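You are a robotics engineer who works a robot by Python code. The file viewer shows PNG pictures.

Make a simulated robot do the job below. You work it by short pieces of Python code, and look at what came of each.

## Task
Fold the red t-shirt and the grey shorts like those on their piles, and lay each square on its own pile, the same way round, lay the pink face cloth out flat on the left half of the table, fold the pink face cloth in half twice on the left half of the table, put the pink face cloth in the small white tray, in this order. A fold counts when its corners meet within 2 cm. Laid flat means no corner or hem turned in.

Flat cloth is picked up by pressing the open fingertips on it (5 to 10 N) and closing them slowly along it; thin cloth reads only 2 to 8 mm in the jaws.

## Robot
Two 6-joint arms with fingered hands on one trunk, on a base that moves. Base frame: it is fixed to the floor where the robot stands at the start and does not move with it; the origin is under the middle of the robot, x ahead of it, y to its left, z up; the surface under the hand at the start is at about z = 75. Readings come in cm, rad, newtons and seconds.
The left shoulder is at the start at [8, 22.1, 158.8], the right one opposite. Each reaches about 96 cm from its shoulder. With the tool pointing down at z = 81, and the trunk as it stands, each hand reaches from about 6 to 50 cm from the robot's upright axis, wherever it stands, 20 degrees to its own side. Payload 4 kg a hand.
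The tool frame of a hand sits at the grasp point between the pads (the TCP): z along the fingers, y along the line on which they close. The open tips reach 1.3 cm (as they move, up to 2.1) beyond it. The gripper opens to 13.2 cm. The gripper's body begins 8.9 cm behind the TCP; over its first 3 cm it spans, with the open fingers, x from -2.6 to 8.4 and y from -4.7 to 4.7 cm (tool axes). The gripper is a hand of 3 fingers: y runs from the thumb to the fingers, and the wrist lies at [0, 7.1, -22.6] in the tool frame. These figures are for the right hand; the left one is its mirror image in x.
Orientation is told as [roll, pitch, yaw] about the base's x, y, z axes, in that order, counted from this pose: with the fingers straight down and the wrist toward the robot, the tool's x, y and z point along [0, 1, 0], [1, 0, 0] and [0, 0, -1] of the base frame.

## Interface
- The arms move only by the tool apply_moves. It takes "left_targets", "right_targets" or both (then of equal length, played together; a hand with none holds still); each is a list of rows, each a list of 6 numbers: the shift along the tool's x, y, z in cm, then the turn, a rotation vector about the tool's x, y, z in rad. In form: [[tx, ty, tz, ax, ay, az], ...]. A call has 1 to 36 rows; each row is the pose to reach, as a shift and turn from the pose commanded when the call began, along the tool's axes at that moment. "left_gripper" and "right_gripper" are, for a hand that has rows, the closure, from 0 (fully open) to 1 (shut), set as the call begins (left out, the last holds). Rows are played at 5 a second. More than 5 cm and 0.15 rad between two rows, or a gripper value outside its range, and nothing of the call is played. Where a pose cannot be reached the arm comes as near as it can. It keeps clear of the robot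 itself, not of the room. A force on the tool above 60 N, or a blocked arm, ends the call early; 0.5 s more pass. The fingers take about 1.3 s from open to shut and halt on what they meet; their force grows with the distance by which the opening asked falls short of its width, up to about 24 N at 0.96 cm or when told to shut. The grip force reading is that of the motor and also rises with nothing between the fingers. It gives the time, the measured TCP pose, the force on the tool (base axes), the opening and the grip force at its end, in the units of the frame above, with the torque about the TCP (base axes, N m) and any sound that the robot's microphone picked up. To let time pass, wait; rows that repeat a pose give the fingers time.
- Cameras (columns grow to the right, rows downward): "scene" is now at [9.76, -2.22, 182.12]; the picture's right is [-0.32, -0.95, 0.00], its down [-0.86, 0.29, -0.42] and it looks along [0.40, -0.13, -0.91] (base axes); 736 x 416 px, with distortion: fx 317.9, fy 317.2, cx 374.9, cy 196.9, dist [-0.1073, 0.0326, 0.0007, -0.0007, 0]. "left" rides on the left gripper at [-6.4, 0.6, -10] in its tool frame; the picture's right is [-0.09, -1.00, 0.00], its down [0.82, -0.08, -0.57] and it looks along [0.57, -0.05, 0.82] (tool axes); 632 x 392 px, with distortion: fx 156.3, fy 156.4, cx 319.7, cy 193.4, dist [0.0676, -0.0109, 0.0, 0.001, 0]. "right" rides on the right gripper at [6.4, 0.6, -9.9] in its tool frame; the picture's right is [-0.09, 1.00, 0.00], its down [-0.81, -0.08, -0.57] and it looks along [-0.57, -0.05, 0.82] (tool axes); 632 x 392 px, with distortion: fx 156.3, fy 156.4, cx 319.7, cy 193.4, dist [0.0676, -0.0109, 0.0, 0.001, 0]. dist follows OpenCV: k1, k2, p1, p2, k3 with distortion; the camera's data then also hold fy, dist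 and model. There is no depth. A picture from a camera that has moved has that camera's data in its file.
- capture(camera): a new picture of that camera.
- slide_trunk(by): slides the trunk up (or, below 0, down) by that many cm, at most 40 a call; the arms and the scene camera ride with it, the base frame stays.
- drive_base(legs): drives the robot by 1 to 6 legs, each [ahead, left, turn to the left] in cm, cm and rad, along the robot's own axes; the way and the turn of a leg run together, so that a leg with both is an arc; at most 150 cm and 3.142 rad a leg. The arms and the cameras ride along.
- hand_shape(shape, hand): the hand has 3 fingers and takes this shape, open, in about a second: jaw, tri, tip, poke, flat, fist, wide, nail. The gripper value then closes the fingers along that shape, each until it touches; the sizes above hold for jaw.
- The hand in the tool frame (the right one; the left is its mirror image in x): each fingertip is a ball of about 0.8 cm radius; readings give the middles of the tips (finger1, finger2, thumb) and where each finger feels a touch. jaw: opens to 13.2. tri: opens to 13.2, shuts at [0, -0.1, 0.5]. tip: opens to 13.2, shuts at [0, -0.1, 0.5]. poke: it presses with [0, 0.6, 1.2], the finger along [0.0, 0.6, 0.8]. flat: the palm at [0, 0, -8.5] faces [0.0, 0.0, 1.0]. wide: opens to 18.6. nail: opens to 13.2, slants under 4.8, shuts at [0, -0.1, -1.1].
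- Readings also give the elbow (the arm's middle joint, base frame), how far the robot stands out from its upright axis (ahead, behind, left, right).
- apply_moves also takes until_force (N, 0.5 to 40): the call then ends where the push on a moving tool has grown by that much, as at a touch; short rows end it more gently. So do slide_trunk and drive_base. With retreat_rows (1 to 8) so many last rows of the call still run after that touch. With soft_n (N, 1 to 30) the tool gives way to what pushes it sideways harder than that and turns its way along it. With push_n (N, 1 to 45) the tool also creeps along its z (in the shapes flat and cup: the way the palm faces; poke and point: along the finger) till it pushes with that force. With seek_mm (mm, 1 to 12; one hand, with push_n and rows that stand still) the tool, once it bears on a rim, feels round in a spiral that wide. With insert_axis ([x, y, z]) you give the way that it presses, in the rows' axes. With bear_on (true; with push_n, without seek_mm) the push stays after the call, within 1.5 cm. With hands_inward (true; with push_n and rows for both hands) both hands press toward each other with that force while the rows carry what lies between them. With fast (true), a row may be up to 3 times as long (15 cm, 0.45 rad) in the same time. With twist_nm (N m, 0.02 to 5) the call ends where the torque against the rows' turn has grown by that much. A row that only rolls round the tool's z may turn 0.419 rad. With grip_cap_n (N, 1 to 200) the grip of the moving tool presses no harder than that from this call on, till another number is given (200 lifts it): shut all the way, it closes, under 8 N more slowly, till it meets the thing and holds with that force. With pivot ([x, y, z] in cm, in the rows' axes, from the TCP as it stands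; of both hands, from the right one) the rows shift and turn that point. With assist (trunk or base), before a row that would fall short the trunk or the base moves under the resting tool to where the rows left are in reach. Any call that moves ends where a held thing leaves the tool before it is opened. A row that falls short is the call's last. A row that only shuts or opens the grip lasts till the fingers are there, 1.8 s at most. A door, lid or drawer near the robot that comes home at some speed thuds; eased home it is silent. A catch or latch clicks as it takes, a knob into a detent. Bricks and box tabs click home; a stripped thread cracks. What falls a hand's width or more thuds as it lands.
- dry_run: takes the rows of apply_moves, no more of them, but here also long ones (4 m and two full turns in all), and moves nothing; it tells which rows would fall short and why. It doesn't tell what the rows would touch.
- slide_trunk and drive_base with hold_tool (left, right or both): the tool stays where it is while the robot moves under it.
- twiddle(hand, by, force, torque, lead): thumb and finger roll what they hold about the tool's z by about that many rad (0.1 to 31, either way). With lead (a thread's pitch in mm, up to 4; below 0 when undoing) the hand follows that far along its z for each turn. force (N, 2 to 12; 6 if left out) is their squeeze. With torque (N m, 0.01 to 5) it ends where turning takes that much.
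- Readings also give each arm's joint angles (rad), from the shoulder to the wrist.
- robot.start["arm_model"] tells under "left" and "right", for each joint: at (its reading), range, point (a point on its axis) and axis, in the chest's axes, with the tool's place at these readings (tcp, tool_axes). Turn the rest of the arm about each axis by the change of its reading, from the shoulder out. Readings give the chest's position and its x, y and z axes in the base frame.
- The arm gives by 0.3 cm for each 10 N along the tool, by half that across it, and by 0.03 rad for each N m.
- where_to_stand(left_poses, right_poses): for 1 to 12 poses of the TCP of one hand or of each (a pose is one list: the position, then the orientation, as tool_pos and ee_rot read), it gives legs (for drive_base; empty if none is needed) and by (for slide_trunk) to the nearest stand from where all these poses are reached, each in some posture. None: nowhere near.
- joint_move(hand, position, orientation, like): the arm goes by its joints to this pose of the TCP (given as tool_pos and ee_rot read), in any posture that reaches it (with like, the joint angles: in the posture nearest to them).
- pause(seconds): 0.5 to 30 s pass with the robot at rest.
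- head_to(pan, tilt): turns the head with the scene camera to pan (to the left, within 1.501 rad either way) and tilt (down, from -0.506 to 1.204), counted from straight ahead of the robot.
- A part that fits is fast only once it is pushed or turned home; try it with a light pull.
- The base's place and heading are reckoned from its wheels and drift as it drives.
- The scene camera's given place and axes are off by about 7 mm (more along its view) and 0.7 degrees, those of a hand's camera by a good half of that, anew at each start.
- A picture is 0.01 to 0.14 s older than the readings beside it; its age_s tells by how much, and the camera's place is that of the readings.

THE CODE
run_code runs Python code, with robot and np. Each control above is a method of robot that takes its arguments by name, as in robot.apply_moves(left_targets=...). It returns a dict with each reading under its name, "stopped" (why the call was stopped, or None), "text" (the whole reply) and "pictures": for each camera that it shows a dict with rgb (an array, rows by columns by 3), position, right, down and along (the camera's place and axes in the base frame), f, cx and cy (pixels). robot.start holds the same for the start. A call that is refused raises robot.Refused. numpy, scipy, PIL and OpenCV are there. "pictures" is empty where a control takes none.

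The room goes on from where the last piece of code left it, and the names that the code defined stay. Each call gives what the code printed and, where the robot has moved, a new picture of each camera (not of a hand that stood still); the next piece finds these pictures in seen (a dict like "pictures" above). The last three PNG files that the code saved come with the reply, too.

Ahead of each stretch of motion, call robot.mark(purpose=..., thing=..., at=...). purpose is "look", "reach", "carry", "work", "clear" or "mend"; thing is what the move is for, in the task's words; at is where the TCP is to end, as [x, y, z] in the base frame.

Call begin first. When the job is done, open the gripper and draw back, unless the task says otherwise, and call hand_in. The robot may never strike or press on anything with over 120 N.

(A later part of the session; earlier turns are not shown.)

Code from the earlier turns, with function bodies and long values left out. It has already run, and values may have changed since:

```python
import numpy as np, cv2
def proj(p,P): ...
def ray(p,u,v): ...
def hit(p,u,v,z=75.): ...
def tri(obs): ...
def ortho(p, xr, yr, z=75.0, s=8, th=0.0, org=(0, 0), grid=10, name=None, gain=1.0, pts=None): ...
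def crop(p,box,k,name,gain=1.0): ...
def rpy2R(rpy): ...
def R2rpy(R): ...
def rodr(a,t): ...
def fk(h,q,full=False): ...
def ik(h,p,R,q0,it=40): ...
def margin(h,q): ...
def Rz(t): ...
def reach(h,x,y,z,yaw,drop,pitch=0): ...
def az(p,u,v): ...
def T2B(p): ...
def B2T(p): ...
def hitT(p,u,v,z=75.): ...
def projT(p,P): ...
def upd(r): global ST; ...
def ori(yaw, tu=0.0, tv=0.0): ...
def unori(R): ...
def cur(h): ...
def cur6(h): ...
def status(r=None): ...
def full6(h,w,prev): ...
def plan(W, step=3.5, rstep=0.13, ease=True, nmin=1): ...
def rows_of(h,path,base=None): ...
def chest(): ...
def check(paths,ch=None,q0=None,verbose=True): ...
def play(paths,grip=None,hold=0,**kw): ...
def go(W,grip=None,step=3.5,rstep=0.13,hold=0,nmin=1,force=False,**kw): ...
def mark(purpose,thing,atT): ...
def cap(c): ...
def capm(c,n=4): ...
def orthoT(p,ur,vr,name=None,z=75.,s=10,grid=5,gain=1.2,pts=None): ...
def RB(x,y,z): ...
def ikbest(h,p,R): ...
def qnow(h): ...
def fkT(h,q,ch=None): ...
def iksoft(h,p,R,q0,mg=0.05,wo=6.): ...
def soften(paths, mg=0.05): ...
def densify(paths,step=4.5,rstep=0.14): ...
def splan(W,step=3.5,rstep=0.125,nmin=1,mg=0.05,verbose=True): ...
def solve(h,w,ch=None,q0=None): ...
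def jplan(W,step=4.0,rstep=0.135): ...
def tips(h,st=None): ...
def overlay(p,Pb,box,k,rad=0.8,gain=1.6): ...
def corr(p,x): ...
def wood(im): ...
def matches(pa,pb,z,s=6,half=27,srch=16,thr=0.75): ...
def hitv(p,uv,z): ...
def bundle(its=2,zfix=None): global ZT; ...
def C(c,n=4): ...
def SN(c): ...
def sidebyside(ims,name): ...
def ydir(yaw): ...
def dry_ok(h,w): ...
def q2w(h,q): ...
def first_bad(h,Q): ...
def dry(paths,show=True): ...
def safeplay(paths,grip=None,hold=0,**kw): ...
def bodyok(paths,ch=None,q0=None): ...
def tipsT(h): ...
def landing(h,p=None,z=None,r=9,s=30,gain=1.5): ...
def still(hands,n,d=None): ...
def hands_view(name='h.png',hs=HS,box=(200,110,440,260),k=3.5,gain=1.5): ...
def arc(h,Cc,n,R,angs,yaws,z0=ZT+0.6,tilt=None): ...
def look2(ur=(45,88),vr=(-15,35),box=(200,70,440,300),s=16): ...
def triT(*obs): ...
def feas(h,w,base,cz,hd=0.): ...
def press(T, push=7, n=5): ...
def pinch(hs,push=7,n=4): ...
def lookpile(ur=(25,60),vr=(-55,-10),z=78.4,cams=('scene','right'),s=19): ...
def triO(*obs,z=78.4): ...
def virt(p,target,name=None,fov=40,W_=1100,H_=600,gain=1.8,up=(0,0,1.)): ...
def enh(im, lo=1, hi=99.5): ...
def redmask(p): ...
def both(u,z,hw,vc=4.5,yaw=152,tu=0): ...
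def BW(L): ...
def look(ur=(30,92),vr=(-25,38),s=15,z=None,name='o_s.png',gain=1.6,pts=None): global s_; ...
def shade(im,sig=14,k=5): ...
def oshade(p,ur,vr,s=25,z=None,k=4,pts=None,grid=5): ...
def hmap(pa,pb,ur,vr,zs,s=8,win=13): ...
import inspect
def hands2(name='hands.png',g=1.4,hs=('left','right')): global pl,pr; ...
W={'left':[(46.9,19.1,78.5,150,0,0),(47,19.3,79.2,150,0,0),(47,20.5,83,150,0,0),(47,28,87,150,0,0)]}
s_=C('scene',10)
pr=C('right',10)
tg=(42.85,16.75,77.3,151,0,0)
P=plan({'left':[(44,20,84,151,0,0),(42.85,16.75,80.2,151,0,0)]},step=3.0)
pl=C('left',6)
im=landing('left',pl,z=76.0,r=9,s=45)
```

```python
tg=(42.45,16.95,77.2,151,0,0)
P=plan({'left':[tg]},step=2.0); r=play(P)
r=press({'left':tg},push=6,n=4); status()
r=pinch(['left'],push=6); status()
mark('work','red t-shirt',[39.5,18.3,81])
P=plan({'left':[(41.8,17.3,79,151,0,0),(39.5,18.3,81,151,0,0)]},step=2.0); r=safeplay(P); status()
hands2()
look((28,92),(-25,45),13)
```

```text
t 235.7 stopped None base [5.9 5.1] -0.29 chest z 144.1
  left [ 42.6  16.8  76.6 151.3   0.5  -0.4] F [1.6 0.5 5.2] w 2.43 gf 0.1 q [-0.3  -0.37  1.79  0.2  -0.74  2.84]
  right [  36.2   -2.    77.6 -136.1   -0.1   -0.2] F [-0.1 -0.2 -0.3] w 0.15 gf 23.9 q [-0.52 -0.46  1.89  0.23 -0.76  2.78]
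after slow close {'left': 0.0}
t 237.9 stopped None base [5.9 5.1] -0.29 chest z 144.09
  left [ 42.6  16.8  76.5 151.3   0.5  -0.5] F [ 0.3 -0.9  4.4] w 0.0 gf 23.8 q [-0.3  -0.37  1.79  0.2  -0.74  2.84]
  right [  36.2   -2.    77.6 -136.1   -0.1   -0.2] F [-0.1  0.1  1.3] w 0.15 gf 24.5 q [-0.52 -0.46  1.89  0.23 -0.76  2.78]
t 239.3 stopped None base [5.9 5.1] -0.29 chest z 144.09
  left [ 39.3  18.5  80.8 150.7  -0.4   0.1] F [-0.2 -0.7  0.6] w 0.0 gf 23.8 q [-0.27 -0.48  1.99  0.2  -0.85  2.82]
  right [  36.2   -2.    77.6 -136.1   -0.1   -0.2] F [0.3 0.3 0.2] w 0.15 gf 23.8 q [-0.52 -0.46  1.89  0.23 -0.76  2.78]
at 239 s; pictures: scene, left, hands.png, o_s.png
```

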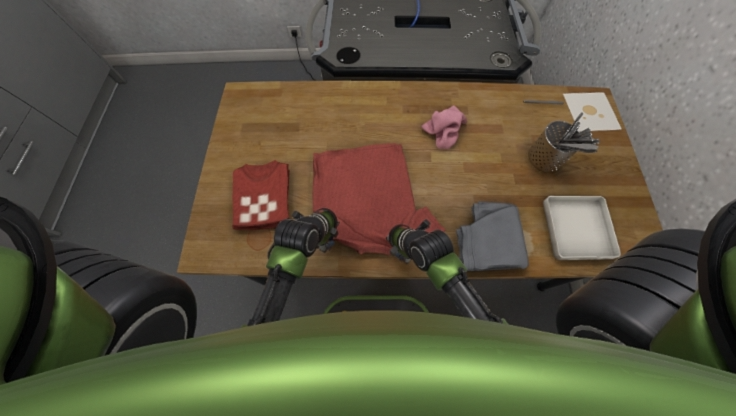

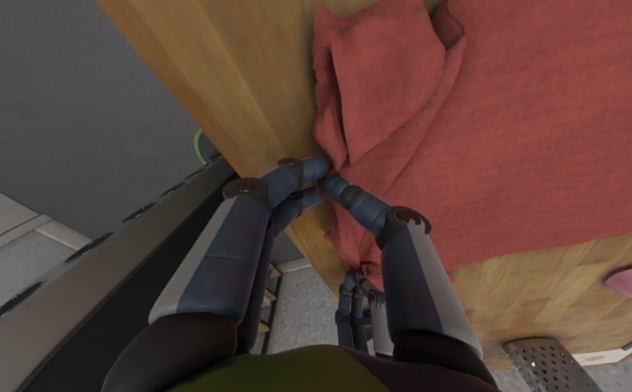

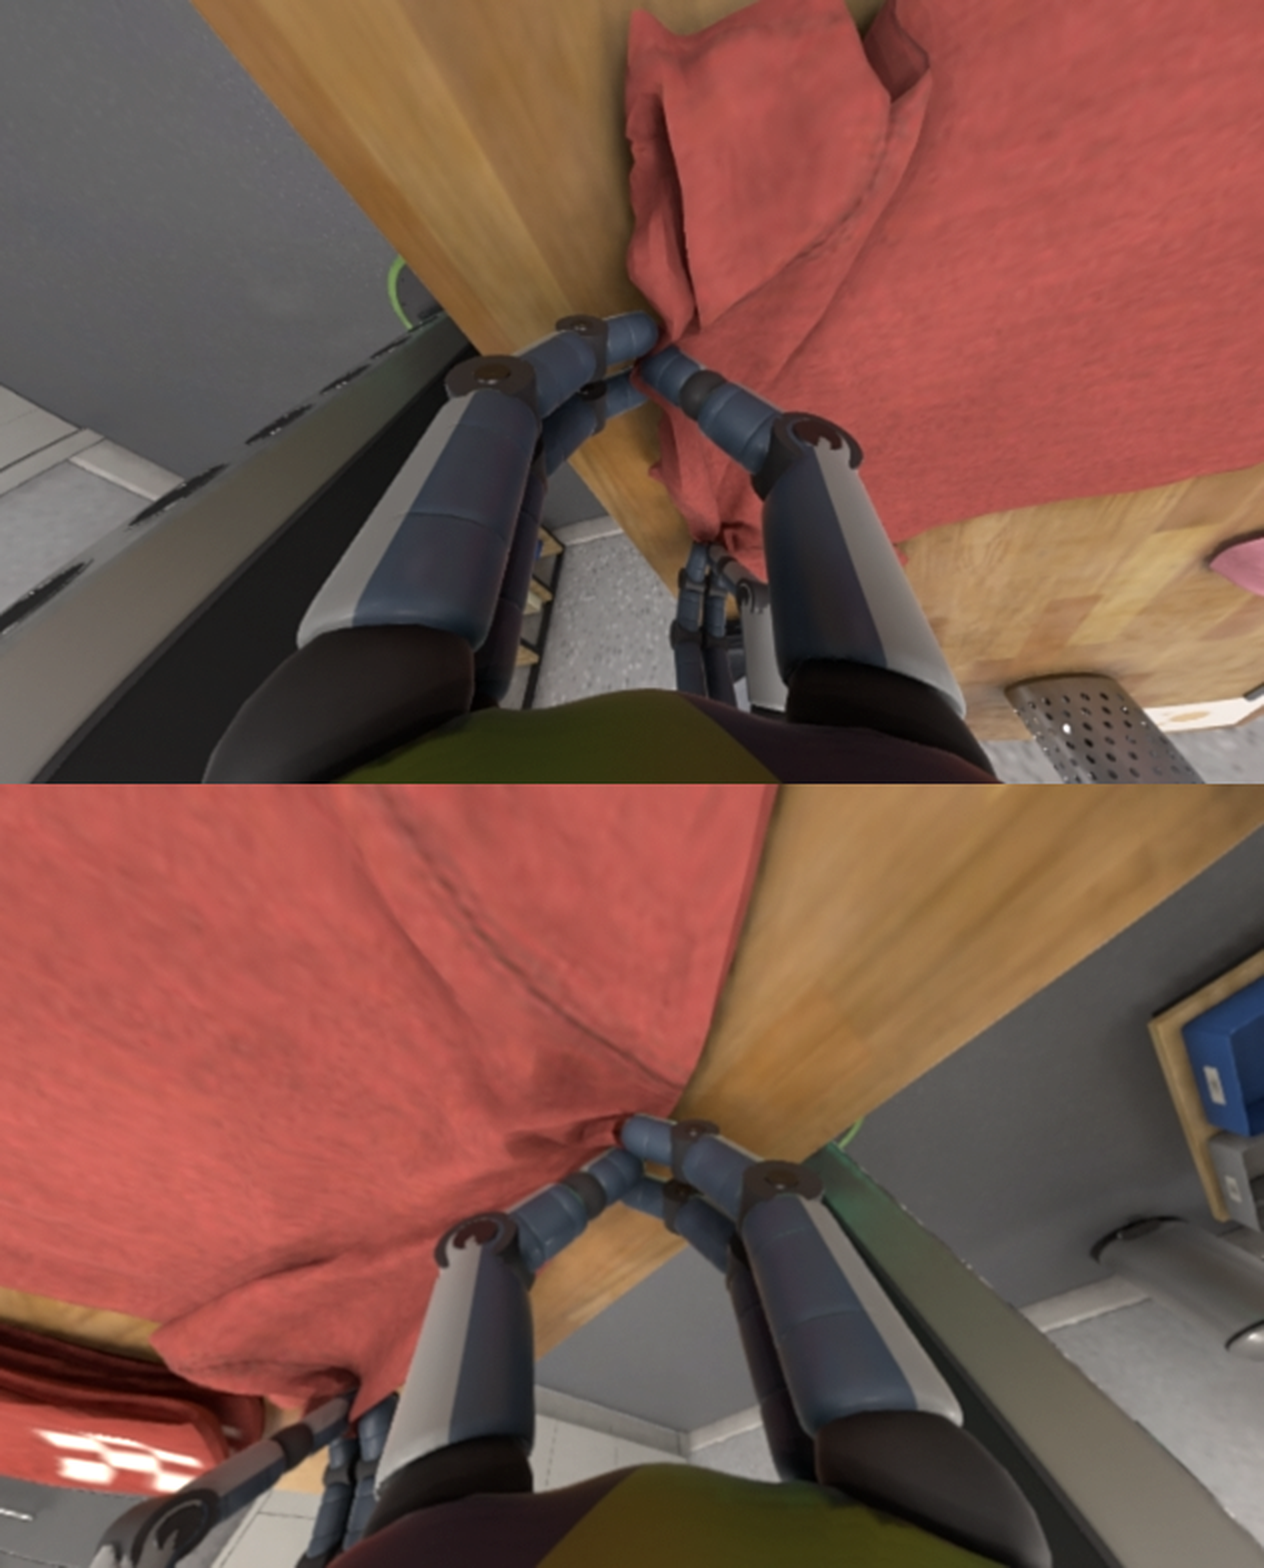

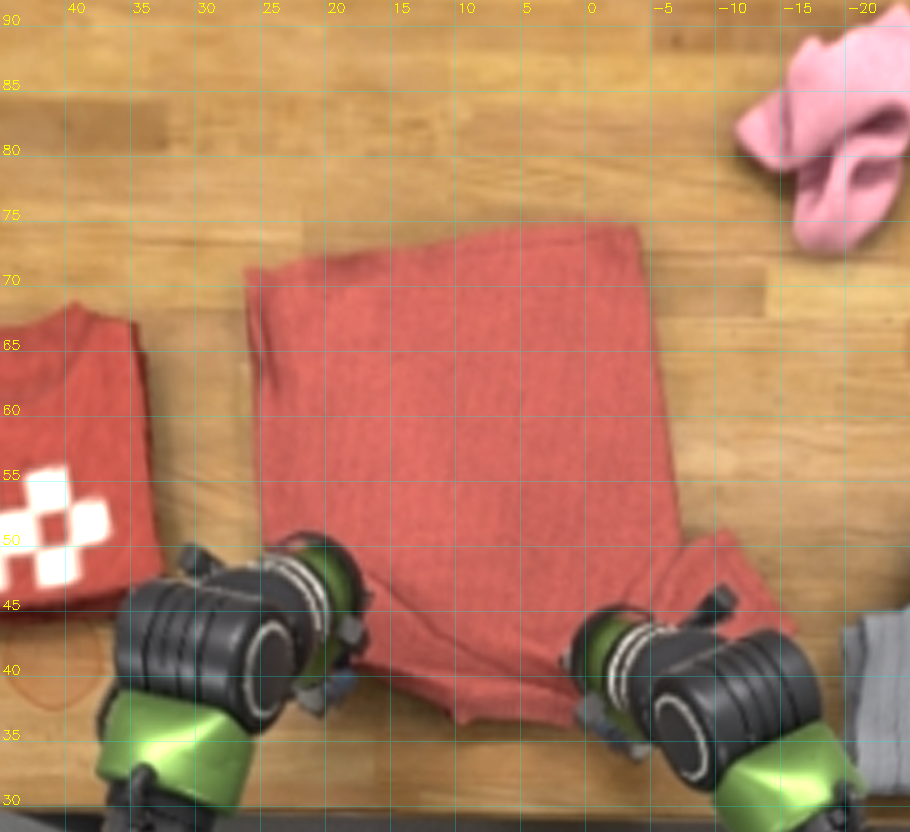

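```python
mark('work','red t-shirt',[34.6,21,77.4])
P=plan({'left':[(36.0,20.4,80.5,152,0,0),(34.8,21,78.8,153,0,0),(34.5,21.1,77.4,153,0,0)]},step=2.0); check(P); r=safeplay(P); status()
hands2()
look((28,92),(-25,45),13)
```

```text
chk left n 6 err 0.01 margin [1.6  0.55 0.52 2.6  1.16 0.18] maxdq [0.02 0.04 0.04 0.02 0.05 0.02] |q5|min 0.70 elbow zmin 109 qend [-0.21 -0.6   1.96  0.26 -0.7   2.74]
t 241.2 stopped None base [5.9 5.1] -0.29 chest z 144.09
  left [ 34.6  21.   77.5 153.1  -0.2  -0. ] F [-0.4 -3.2  0.4] w 0.0 gf 24.3 q [-0.21 -0.59  1.95  0.26 -0.7   2.74]
  right [  36.2   -2.    77.6 -136.    -0.1   -0. ] F [-1.2  2.7 -0.1] w 0.15 gf 23.8 q [-0.52 -0.46  1.89  0.23 -0.76  2.78]
at 241 s; pictures: scene, left, hands.png, o_s.png
```

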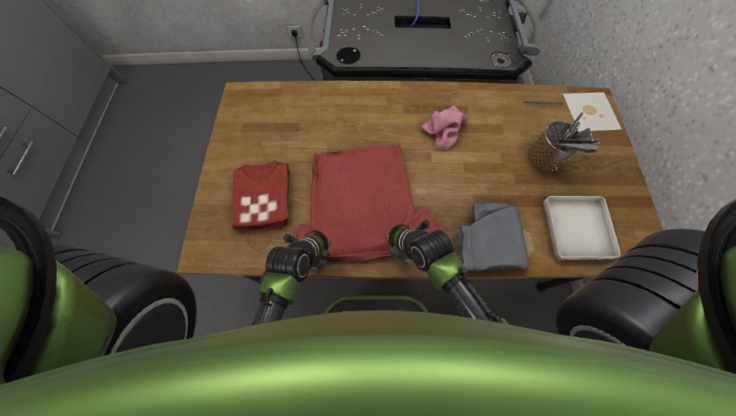

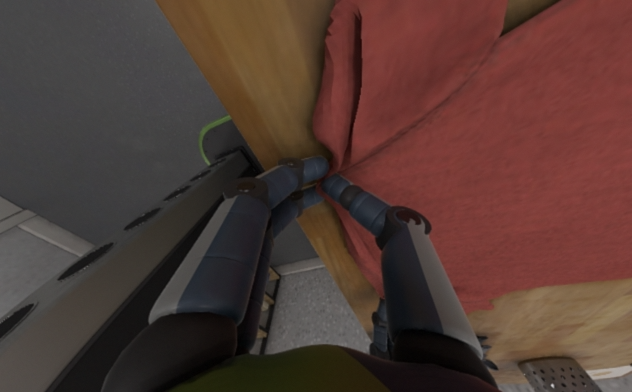

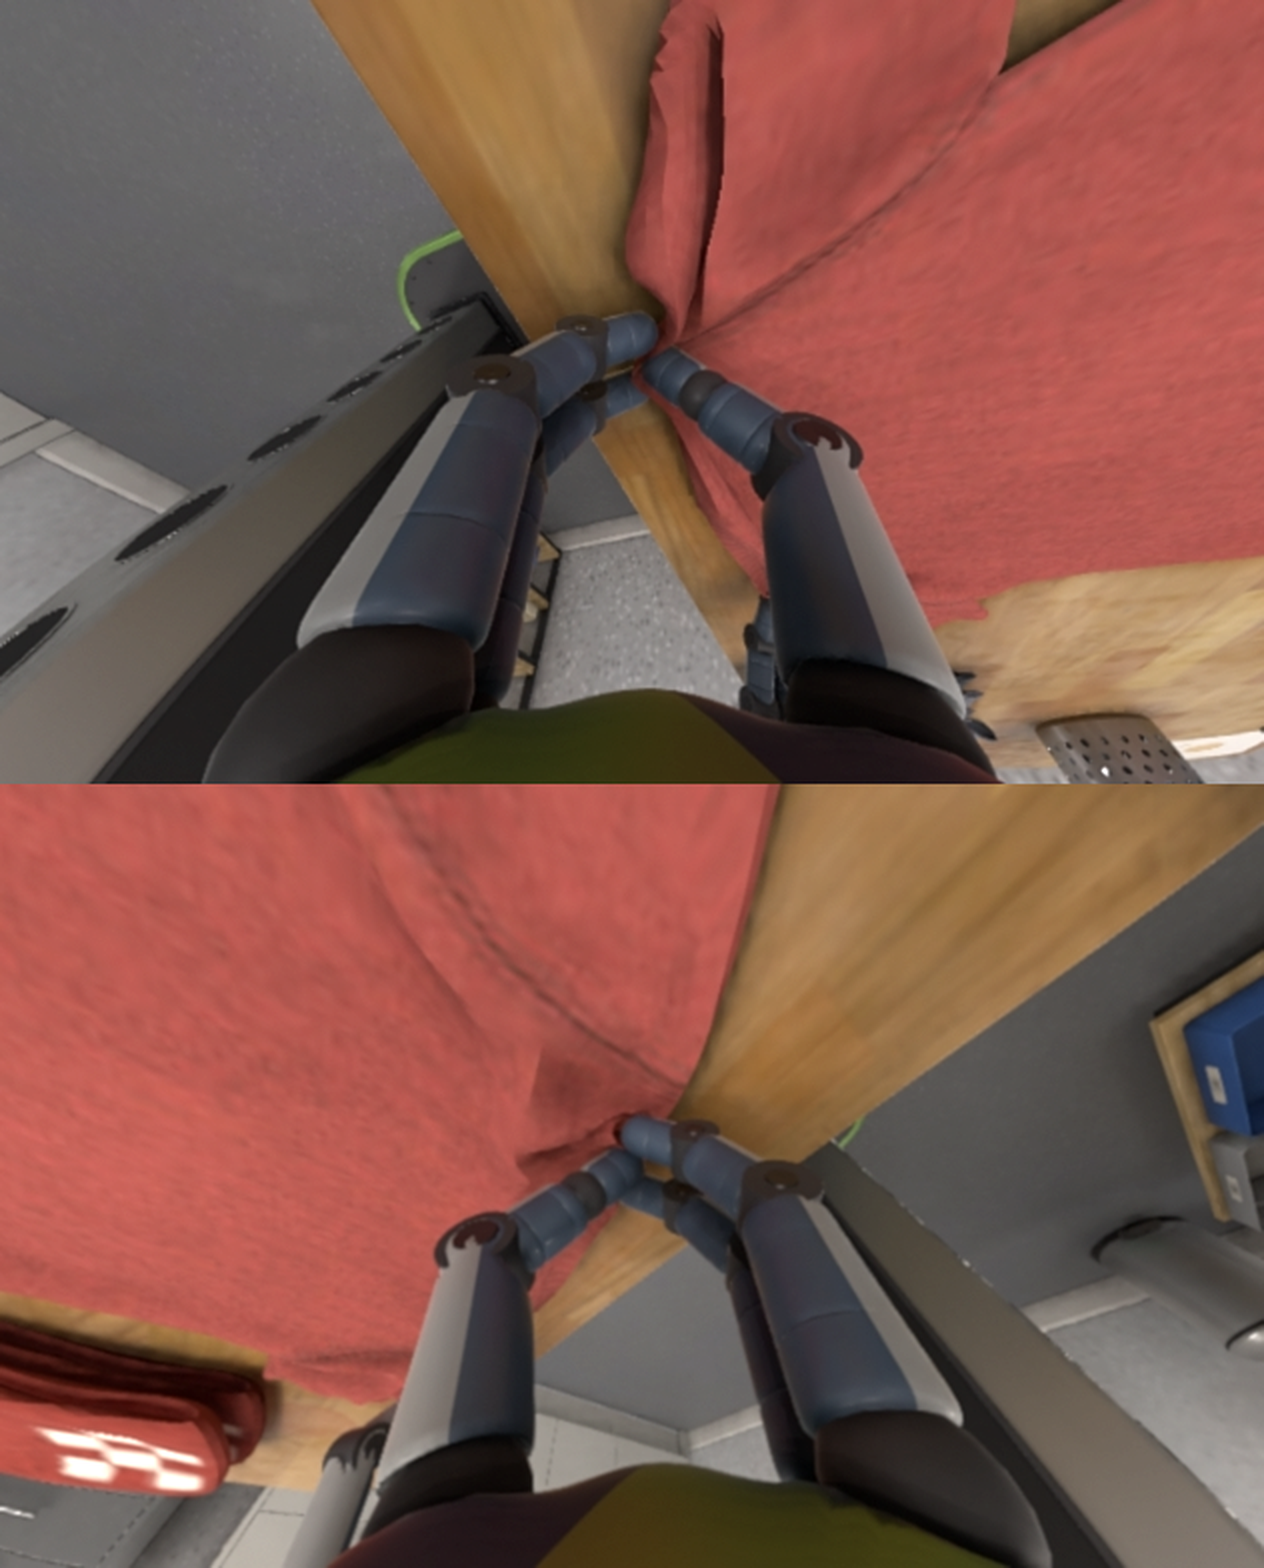

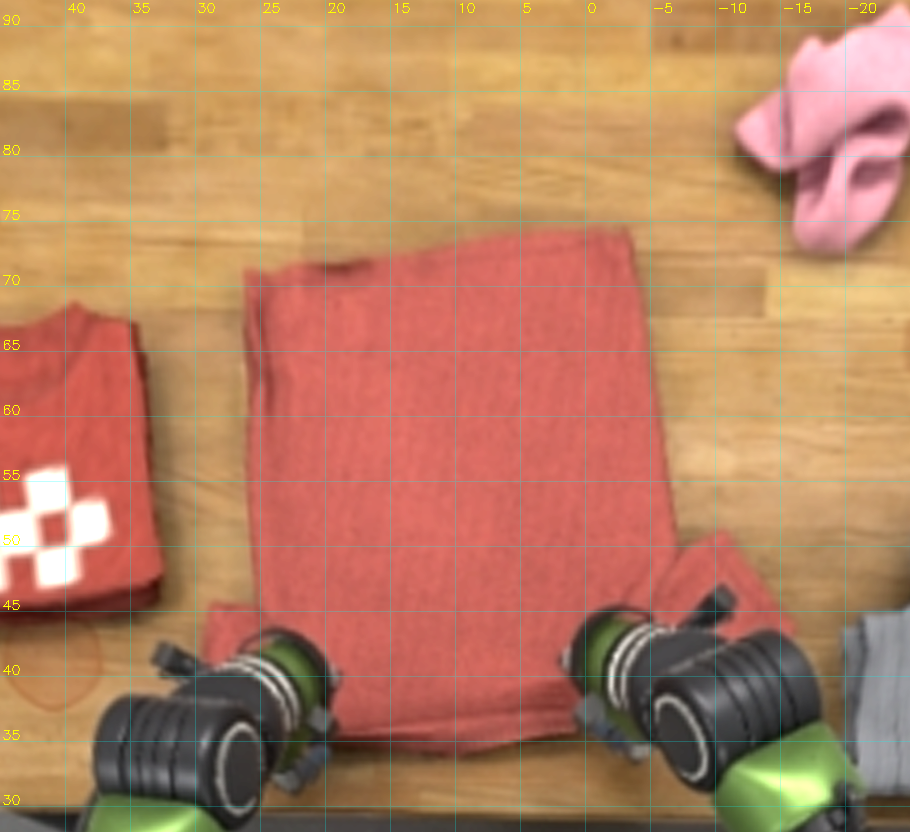

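```python
mark('clear','red t-shirt',[42,33,89])
r=upd(robot.apply_moves(**still(['left','right'],1),left_gripper=0.72,right_gripper=0.72))
P=plan({'left':[(34.3,21.1,79.5,153,0,0),(37,23,84,150,0,0),(46,33,89,135,0,0)],'right':[(36.0,-2,79.5,-136,0,0),(38,-5,84,-136,0,0),(47,-17,89,-125,0,0)]},step=3.5); check(P); r=safeplay(P); status()
hands2()
look((28,82),(-25,45),16)
```

```text
chk left n 9 err 0.02 margin [1.49 0.54 0.39 2.23 0.49 0.24] maxdq [0.11 0.08 0.08 0.07 0.13 0.13] |q5|min 0.70 elbow zmin 107 qend [ 0.37 -0.23  2.06  0.63 -1.52  2.05]
 chk right n 9 err 0.00 margin [1.35 0.67 0.42 2.23 0.48 0.21] maxdq [0.13 0.07 0.08 0.07 0.12 0.13] |q5|min 0.76 elbow zmin 107 qend [ 0.2  -0.21  2.04  0.63 -1.53  2.05]
t 245.2 stopped None base [5.9 5.1] -0.29 chest z 144.14
  left [ 46.1  33.   88.9 134.9   0.    0.1] F [ 0.4 -0.2  0. ] w 3.76 gf 0.0 q [ 0.38 -0.23  2.05  0.63 -1.51  2.04]
  right [  47.1  -17.2   89.2 -125.     0.     0.3] F [ 0.   0.  -0.5] w 3.71 gf 0.0 q [ 0.21 -0.21  2.04  0.64 -1.52  2.04]
at 245 s; pictures: scene, right, left, hands.png, o_s.png
```

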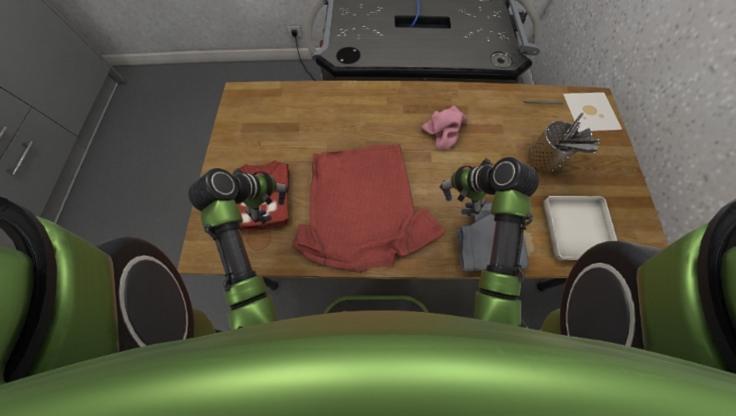

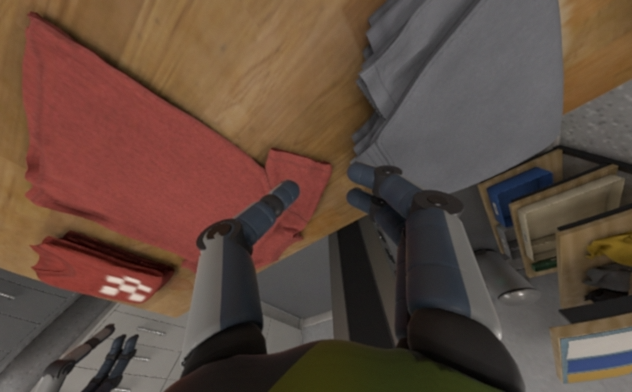

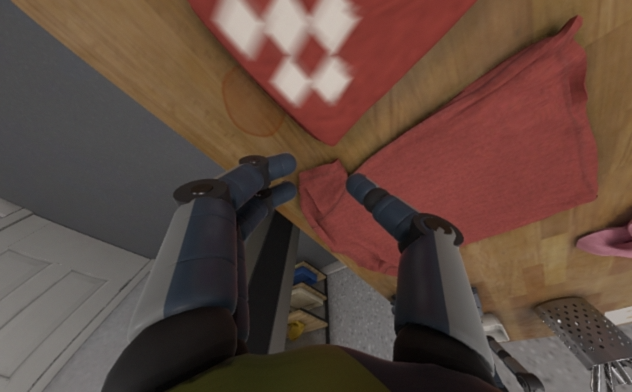

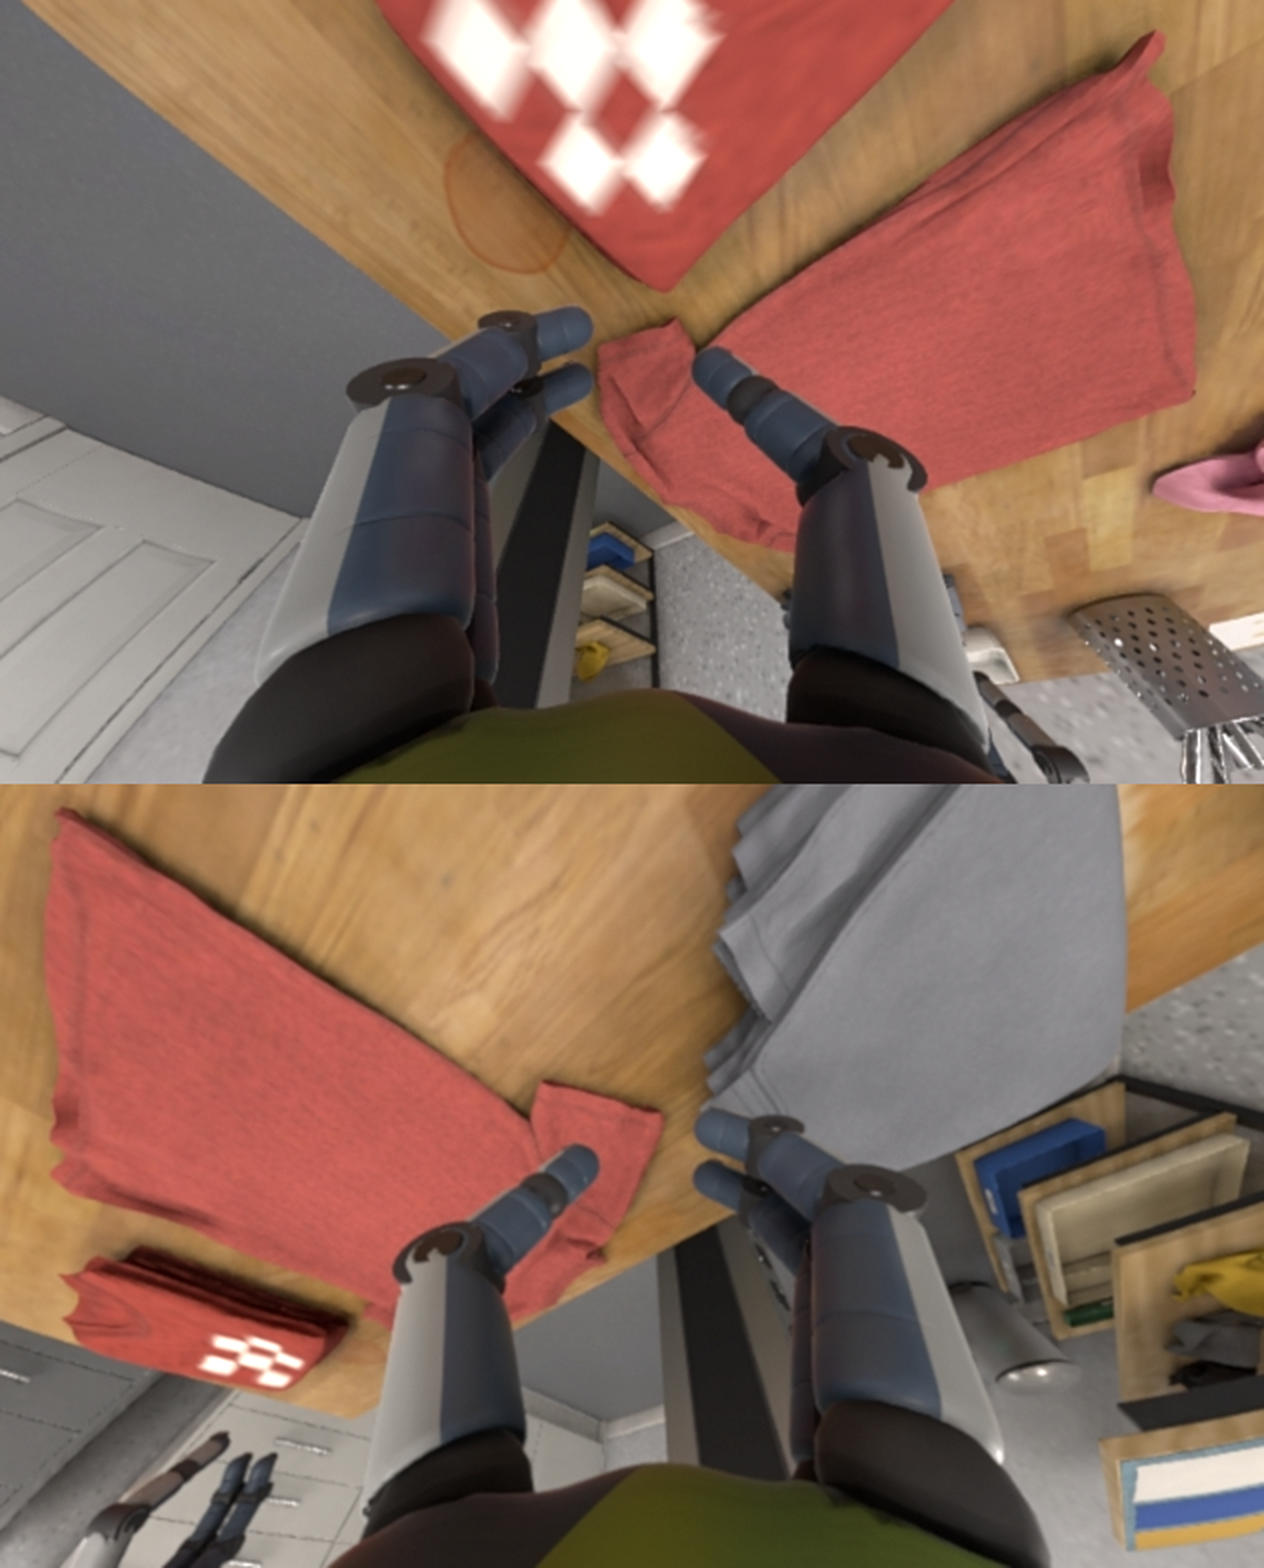

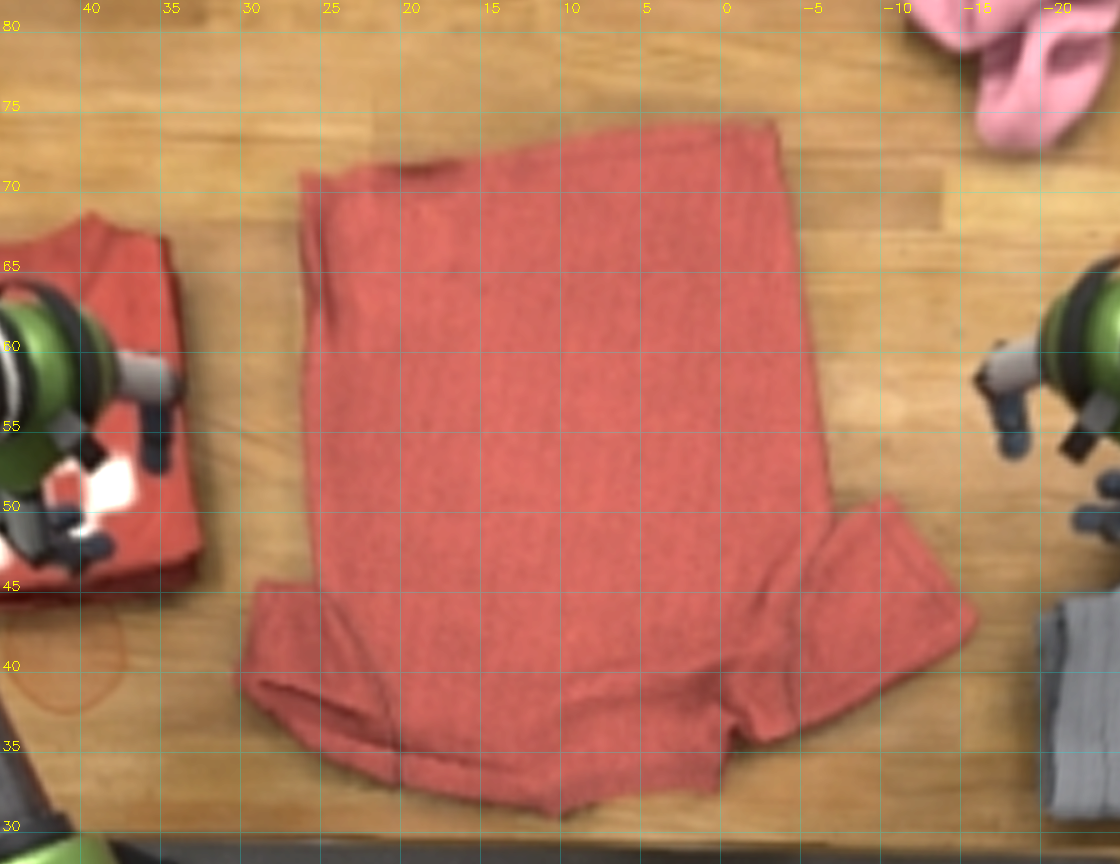

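```python
import types
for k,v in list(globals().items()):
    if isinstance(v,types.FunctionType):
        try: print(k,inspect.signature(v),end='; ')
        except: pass
print()
print({k:(v if np.size(v)<20 else '...') for k,v in ST.items() if k not in ('pictures','text')} if isinstance(ST,dict) else ST)
print(r['text'])
```

```text
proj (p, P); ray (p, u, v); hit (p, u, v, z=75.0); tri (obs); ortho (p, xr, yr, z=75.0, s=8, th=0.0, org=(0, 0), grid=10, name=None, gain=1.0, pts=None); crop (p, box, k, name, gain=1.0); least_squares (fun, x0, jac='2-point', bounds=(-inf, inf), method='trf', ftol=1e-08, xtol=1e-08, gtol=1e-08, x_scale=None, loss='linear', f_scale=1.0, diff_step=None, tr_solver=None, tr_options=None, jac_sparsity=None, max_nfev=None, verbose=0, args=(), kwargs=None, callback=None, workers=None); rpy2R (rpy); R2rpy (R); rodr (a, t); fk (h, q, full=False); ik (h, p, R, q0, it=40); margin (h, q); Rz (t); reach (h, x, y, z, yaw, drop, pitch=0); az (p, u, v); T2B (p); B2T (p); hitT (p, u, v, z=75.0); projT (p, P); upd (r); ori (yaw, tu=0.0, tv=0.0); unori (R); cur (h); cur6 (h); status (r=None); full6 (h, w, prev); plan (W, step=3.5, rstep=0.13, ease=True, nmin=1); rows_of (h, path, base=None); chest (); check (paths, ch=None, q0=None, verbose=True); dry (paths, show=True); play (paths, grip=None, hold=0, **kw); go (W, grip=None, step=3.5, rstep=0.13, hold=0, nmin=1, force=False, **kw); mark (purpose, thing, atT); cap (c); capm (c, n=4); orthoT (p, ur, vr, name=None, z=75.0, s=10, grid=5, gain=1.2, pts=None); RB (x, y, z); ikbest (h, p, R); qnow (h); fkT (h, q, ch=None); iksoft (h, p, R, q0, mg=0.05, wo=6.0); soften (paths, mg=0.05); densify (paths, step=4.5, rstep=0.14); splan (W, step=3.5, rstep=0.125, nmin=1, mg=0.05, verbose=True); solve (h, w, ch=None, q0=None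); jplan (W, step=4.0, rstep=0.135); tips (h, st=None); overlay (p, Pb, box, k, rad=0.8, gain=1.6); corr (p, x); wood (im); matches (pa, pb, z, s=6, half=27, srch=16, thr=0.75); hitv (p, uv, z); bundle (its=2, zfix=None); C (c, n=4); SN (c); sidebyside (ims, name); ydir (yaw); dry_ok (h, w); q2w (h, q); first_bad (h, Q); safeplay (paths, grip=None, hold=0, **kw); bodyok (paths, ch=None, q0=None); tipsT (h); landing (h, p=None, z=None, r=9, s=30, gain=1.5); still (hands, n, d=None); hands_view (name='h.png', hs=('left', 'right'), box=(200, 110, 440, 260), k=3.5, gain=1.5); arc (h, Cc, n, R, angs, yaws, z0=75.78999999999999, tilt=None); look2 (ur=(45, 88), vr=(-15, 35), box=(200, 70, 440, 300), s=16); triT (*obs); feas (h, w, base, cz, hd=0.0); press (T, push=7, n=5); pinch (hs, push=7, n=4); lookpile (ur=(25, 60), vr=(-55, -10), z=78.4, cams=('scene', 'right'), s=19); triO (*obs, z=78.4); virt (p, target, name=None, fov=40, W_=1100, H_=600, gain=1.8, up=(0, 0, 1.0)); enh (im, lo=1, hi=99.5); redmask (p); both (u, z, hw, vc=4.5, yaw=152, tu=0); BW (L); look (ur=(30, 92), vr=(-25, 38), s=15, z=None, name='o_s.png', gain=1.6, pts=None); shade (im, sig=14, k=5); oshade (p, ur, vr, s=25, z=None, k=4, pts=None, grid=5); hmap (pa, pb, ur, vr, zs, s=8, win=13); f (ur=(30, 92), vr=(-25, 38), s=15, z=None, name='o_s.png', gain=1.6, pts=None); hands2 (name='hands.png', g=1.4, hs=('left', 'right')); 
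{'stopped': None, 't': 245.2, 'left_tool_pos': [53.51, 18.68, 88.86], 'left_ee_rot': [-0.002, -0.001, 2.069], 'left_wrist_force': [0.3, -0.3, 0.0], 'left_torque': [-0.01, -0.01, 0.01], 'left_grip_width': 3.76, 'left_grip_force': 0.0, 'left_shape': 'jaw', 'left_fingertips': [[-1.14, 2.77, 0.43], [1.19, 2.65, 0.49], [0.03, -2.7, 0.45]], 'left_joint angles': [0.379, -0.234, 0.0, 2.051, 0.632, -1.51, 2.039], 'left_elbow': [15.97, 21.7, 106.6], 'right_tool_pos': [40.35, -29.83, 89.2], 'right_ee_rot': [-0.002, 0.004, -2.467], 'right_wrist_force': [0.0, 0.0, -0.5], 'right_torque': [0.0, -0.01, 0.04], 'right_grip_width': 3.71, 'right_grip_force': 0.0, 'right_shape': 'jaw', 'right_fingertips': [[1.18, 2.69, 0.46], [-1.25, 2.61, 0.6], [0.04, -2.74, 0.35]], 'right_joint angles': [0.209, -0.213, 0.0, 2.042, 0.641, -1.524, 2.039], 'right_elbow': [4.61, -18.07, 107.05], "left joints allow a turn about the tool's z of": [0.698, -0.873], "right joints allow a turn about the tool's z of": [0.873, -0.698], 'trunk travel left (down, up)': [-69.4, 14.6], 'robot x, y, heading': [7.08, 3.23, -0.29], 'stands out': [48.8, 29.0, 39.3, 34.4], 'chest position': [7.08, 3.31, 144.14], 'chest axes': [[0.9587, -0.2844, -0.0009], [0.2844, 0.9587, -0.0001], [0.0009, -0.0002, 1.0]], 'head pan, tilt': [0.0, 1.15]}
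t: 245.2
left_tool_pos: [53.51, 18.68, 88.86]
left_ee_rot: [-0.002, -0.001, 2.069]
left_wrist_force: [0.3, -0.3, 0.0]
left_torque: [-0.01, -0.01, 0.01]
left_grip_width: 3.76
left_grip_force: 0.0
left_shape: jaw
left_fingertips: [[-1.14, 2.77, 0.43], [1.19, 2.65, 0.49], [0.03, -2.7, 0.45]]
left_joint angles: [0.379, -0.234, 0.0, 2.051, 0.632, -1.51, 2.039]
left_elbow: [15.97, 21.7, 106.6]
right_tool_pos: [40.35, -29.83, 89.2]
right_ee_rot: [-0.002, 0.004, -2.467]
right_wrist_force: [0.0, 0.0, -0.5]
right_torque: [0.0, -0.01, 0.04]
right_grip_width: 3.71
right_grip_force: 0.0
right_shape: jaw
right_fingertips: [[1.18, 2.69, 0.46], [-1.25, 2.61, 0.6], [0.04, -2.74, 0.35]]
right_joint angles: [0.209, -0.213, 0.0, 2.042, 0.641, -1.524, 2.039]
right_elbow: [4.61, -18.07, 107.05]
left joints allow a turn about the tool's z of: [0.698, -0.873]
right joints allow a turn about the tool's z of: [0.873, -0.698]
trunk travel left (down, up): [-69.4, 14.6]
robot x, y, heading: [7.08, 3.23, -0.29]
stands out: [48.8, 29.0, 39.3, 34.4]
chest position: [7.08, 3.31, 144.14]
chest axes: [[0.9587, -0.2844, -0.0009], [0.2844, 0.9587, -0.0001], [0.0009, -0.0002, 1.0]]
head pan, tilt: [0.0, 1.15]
at 245 s; pictures: none, as the robot has not moved
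```

```python
am=robot.start['arm_model']['left']
print(am)
q=qnow('left'); print(q)
o=fk('left',q,full=True); print(o)
print(fkT('left',q)); print(chest())
print(solve('left',cur6('left')))
import dis
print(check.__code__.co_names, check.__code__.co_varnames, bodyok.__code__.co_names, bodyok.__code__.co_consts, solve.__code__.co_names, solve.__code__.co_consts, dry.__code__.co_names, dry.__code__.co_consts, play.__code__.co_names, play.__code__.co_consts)
```

```text
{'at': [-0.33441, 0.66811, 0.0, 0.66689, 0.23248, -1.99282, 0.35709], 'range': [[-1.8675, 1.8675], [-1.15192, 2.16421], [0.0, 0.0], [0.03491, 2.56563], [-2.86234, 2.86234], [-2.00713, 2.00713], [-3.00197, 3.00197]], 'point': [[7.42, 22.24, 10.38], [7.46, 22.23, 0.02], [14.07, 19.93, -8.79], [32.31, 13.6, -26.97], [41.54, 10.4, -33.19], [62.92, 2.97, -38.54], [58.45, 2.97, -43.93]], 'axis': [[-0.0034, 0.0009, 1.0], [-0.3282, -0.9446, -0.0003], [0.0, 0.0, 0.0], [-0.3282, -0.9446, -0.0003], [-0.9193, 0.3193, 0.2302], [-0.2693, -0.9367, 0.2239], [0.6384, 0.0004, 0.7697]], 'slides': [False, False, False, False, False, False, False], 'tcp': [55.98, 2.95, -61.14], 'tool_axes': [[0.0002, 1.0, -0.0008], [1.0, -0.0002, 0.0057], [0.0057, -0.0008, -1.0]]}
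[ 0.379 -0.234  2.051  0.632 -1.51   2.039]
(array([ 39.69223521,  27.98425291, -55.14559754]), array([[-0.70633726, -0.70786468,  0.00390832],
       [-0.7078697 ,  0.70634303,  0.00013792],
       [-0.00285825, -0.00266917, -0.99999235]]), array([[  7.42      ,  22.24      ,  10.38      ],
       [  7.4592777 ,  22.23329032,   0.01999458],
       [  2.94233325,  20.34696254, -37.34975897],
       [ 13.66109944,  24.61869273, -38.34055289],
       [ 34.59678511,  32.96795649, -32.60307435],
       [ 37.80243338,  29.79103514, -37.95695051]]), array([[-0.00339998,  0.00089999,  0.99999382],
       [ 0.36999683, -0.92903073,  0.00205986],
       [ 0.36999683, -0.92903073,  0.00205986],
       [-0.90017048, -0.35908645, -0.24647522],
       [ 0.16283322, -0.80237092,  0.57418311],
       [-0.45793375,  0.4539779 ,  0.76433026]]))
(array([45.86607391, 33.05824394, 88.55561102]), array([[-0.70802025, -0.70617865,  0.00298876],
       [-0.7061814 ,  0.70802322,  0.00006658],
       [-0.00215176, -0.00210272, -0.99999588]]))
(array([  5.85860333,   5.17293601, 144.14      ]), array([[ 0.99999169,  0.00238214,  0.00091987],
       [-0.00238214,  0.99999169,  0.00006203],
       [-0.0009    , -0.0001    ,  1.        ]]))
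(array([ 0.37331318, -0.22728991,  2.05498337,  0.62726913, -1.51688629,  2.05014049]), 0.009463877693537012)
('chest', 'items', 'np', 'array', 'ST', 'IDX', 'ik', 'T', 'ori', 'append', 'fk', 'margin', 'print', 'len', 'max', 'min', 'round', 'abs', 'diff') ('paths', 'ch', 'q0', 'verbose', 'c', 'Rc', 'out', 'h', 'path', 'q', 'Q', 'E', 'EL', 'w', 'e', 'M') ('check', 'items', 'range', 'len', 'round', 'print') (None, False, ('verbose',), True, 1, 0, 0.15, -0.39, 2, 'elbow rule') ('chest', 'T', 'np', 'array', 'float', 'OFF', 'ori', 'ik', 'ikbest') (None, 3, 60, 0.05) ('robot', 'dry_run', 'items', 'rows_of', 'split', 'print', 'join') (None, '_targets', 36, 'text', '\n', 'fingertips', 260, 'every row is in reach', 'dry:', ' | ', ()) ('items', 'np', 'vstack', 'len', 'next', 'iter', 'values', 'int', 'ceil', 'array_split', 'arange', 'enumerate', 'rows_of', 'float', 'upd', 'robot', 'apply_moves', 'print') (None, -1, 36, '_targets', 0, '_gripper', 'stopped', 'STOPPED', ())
at 245 s; pictures: none, as the robot has not moved
```

```python
NS=np.array([31.75,5.6]); PH=np.radians(9.7)
def SP(a,b): return NS+a*np.array([np.cos(PH),np.sin(PH)])+b*np.array([-np.sin(PH),np.cos(PH)])
def PS(u,v):
    d=np.array([u,v])-NS; return np.array([d@[np.cos(PH),np.sin(PH)],d@[-np.sin(PH),np.cos(PH)]])
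def SW(a,b,z,yaw,lean=0,leana=0):
    p=SP(a,b); return np.array([p[0],p[1],z,yaw+np.degrees(PH),-lean*np.sin(PH)+leana*np.cos(PH),lean*np.cos(PH)+leana*np.sin(PH)])
def caps(h,q,ch):
    c,Rc=ch
    p,R,Pj,Ax=fk(h,q,full=True)
    w=lambda x: c+Rc@x
    t=lambda x: w(p+R@np.array(x,float))
    sx=-1 if h=='left' else 1
    L=[(w(Pj[1]),w(Pj[2]),6.5),(w(Pj[2]),w(Pj[3]),6.0),(w(Pj[3]),w(Pj[4]),4.5),(w(Pj[4]),w(Pj[4]),7.0),(w(Pj[4]),t([0,2,-15]),5.0),
       (t([0,0,-14]),t([0,0,-9]),4.8),(t([sx*6.6,0.6,-11]),t([sx*6.6,0.6,-10]),2.5),(t([0,4,-7]),t([0,1,0]),2.0),(t([0,-4,-7]),t([0,-1,0]),1.4)]
    return L
def segd(a,b,c,d):
    s=np.linspace(0,1,9)[:,None]
    A=a+(b-a)*s; B=c+(d-c)*s
    return np.linalg.norm(A[:,None]-B[None],axis=2).min()
def armgap(ql,qr,ch):
    A=caps('left',ql,ch); B=caps('right',qr,ch)
    return min(segd(a[0],a[1],b[0],b[1])-a[2]-b[2] for a in A for b in B)
def evalstand(WL,WR,base,hd,cz,verbose=False):
    ch=(np.array([base[0],base[1],cz]),Rz(np.radians(hd)))
    m=9;g=99;Q={'left':[],'right':[]}
    for wl,wr in zip(WL,WR):
        for h,w in (('left',wl),('right',wr)):
            q,e=solve(h,w,ch=ch,q0=Q[h][-1] if Q[h] else None)
            if e>0.1: return None
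            mm=margin(h,q).min(); mm=min(mm,q[2]-0.2)
            if q[0]>0.15 and q[1]<-0.39: mm=-1
            m=min(m,mm); Q[h].append(q)
        g=min(g,armgap(Q['left'][-1],Q['right'][-1],ch))
    if verbose:
        for h in Q: print(h,np.round(Q[h],2))
    return m,g,Q
WL=[SW(9.3,-21.5,76.6,90),SW(11.3,-22.5,80,90),SW(11.8,-9,89.5,90,-15),SW(11.8,3.5,78.3,90,-35)]
WR=[SW(38.4,-14.75,76.6,-90),SW(38.4,-14.3,77.6,-90),SW(38.4,-9,81.3,-90,-15),SW(38.4,-4.7,77.8,-90,-35)]
import time
t0=time.time(); res=[]
for hd in (0,15,30,45):
  for bu in (10,16,21):
    for bv in (-25,-15,-5,5):
      for cz in (140,):
        o=evalstand(WL,WR,(bu,bv),hd,cz)
        if o: res.append((hd,bu,bv,cz,round(o[0],2),round(o[1],1),round(min(q[0] for q in o[2]['left']),2),round(min(q[0] for q in o[2]['right']),2)))
print(time.time()-t0)
for x in res: print(x)
```

```text
5.072582244873047
(0, 10, 5, 140, np.float64(0.14), np.float64(-6.7), np.float64(-0.93), np.float64(-0.55))
(0, 16, 5, 140, np.float64(0.29), np.float64(-7.3), np.float64(-1.05), np.float64(-0.61))
(0, 21, 5, 140, -1, np.float64(-6.7), np.float64(-1.17), np.float64(-0.66))
(15, 10, -5, 140, np.float64(0.19), np.float64(-3.7), np.float64(-0.94), np.float64(-0.44))
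(15, 10, 5, 140, np.float64(0.43), np.float64(-8.8), np.float64(-1.11), np.float64(-0.3))
(15, 16, -5, 140, np.float64(0.2), np.float64(-3.2), np.float64(-1.05), np.float64(-0.51))
(15, 16, 5, 140, np.float64(0.39), np.float64(-8.2), np.float64(-1.21), np.float64(-0.36))
(15, 21, -5, 140, -1, np.float64(-3.3), np.float64(-1.16), np.float64(-0.57))
(15, 21, 5, 140, np.float64(0.3), np.float64(-8.2), np.float64(-1.31), np.float64(-0.43))
(30, 10, -5, 140, np.float64(0.33), np.float64(-5.1), np.float64(-1.11), np.float64(-0.17))
(30, 10, 5, 140, np.float64(0.34), np.float64(-10.7), np.float64(-1.28), np.float64(-0.01))
(30, 16, -15, 140, np.float64(0.02), np.float64(-0.9), np.float64(-0.97), np.float64(-0.38))
(30, 16, -5, 140, np.float64(0.27), np.float64(-5.1), np.float64(-1.2), np.float64(-0.25))
(30, 16, 5, 140, np.float64(0.31), np.float64(-10.4), np.float64(-1.36), np.float64(-0.08))
(30, 21, -5, 140, np.float64(0.21), np.float64(-4.5), np.float64(-1.28), np.float64(-0.33))
(30, 21, 5, 140, np.float64(0.3), np.float64(-10.6), np.float64(-1.45), np.float64(-0.16))
(45, 10, -15, 140, np.float64(0.16), np.float64(-2.9), np.float64(-1.08), np.float64(-0.02))
(45, 10, -5, 140, np.float64(0.34), np.float64(-7.7), np.float64(-1.28), np.float64(0.13))
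(45, 10, 5, 140, np.float64(0.24), np.float64(-10.8), np.float64(-1.44), np.float64(0.31))
(45, 16, -15, 140, np.float64(0.08), np.float64(-2.8), np.float64(-1.13), np.float64(-0.1))
(45, 16, -5, 140, np.float64(0.28), np.float64(-7.6), np.float64(-1.34), np.float64(0.04))
(45, 16, 5, 140, np.float64(0.21), np.float64(-11.0), np.float64(-1.51), np.float64(0.24))
(45, 21, -15, 140, np.float64(0.0), np.float64(-1.9), np.float64(-1.18), np.float64(-0.18))
(45, 21, -5, 140, np.float64(0.23), np.float64(-7.1), np.float64(-1.41), np.float64(-0.04))
(45, 21, 5, 140, np.float64(0.2), np.float64(-10.5), np.float64(-1.58), np.float64(0.16))
at 245 s; pictures: none, as the robot has not moved
```

```python
def search(WL,WR,hds,bus,bvs,czs,top=14):
    res=[]
    for hd in hds:
      for bu in bus:
        for bv in bvs:
          for cz in czs:
            o=evalstand(WL,WR,(bu,bv),hd,cz)
            if o and o[0]>0.03: res.append((hd,bu,bv,cz,round(float(o[0]),2),round(float(o[1]),1),round(float(min(q[0] for q in o[2]['left'])),2),round(float(min(q[0] for q in o[2]['right'])),2)))
    res.sort(key=lambda x:-min(x[5]/20,x[4]))
    for x in res[:top]: print(x)
    return res
WR=[SW(9.3,-21.5,76.6,-90),SW(11.3,-22.5,80,-90),SW(11.8,-9,89.5,-90,-5),SW(11.8,3.5,78.3,-90,-20)]
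WL=[SW(38.4,-14.75,76.6,90),SW(38.4,-14.3,77.6,90),SW(38.4,-9,81.3,90,-15),SW(38.4,-4.7,77.8,90,-35)]
t0=time.time()
res=search(WL,WR,(0,-15,-30,-45),(8,13,18),(0,8,16,24),(134,140))
print(time.time()-t0)
```

```text
(-15, 8, 8, 140, 0.13, 1.8, -0.17, -0.96)
(-15, 13, 8, 140, 0.11, 1.7, -0.21, -1.04)
(-15, 18, 8, 140, 0.1, 1.6, -0.26, -1.14)
(0, 13, 8, 140, 0.07, 3.2, -0.47, -0.88)
(-45, 8, 16, 140, 0.05, 0.9, 0.31, -1.15)
(-30, 8, 16, 140, 0.03, 3.7, -0.01, -0.98)
(-30, 8, 8, 140, 0.14, -0.4, 0.13, -1.13)
(-30, 13, 8, 140, 0.13, -0.7, 0.08, -1.2)
(0, 8, 0, 140, 0.24, -0.8, -0.31, -0.91)
(-30, 18, 8, 140, 0.11, -0.9, 0.03, -1.28)
(0, 13, 0, 140, 0.25, -1.1, -0.34, -1.0)
(0, 18, 0, 140, 0.28, -1.1, -0.37, -1.11)
(0, 8, 0, 134, 0.11, -1.2, -0.31, -0.9)
(0, 13, 0, 134, 0.12, -2.1, -0.34, -1.0)
10.288857460021973
at 245 s; pictures: none, as the robot has not moved
```

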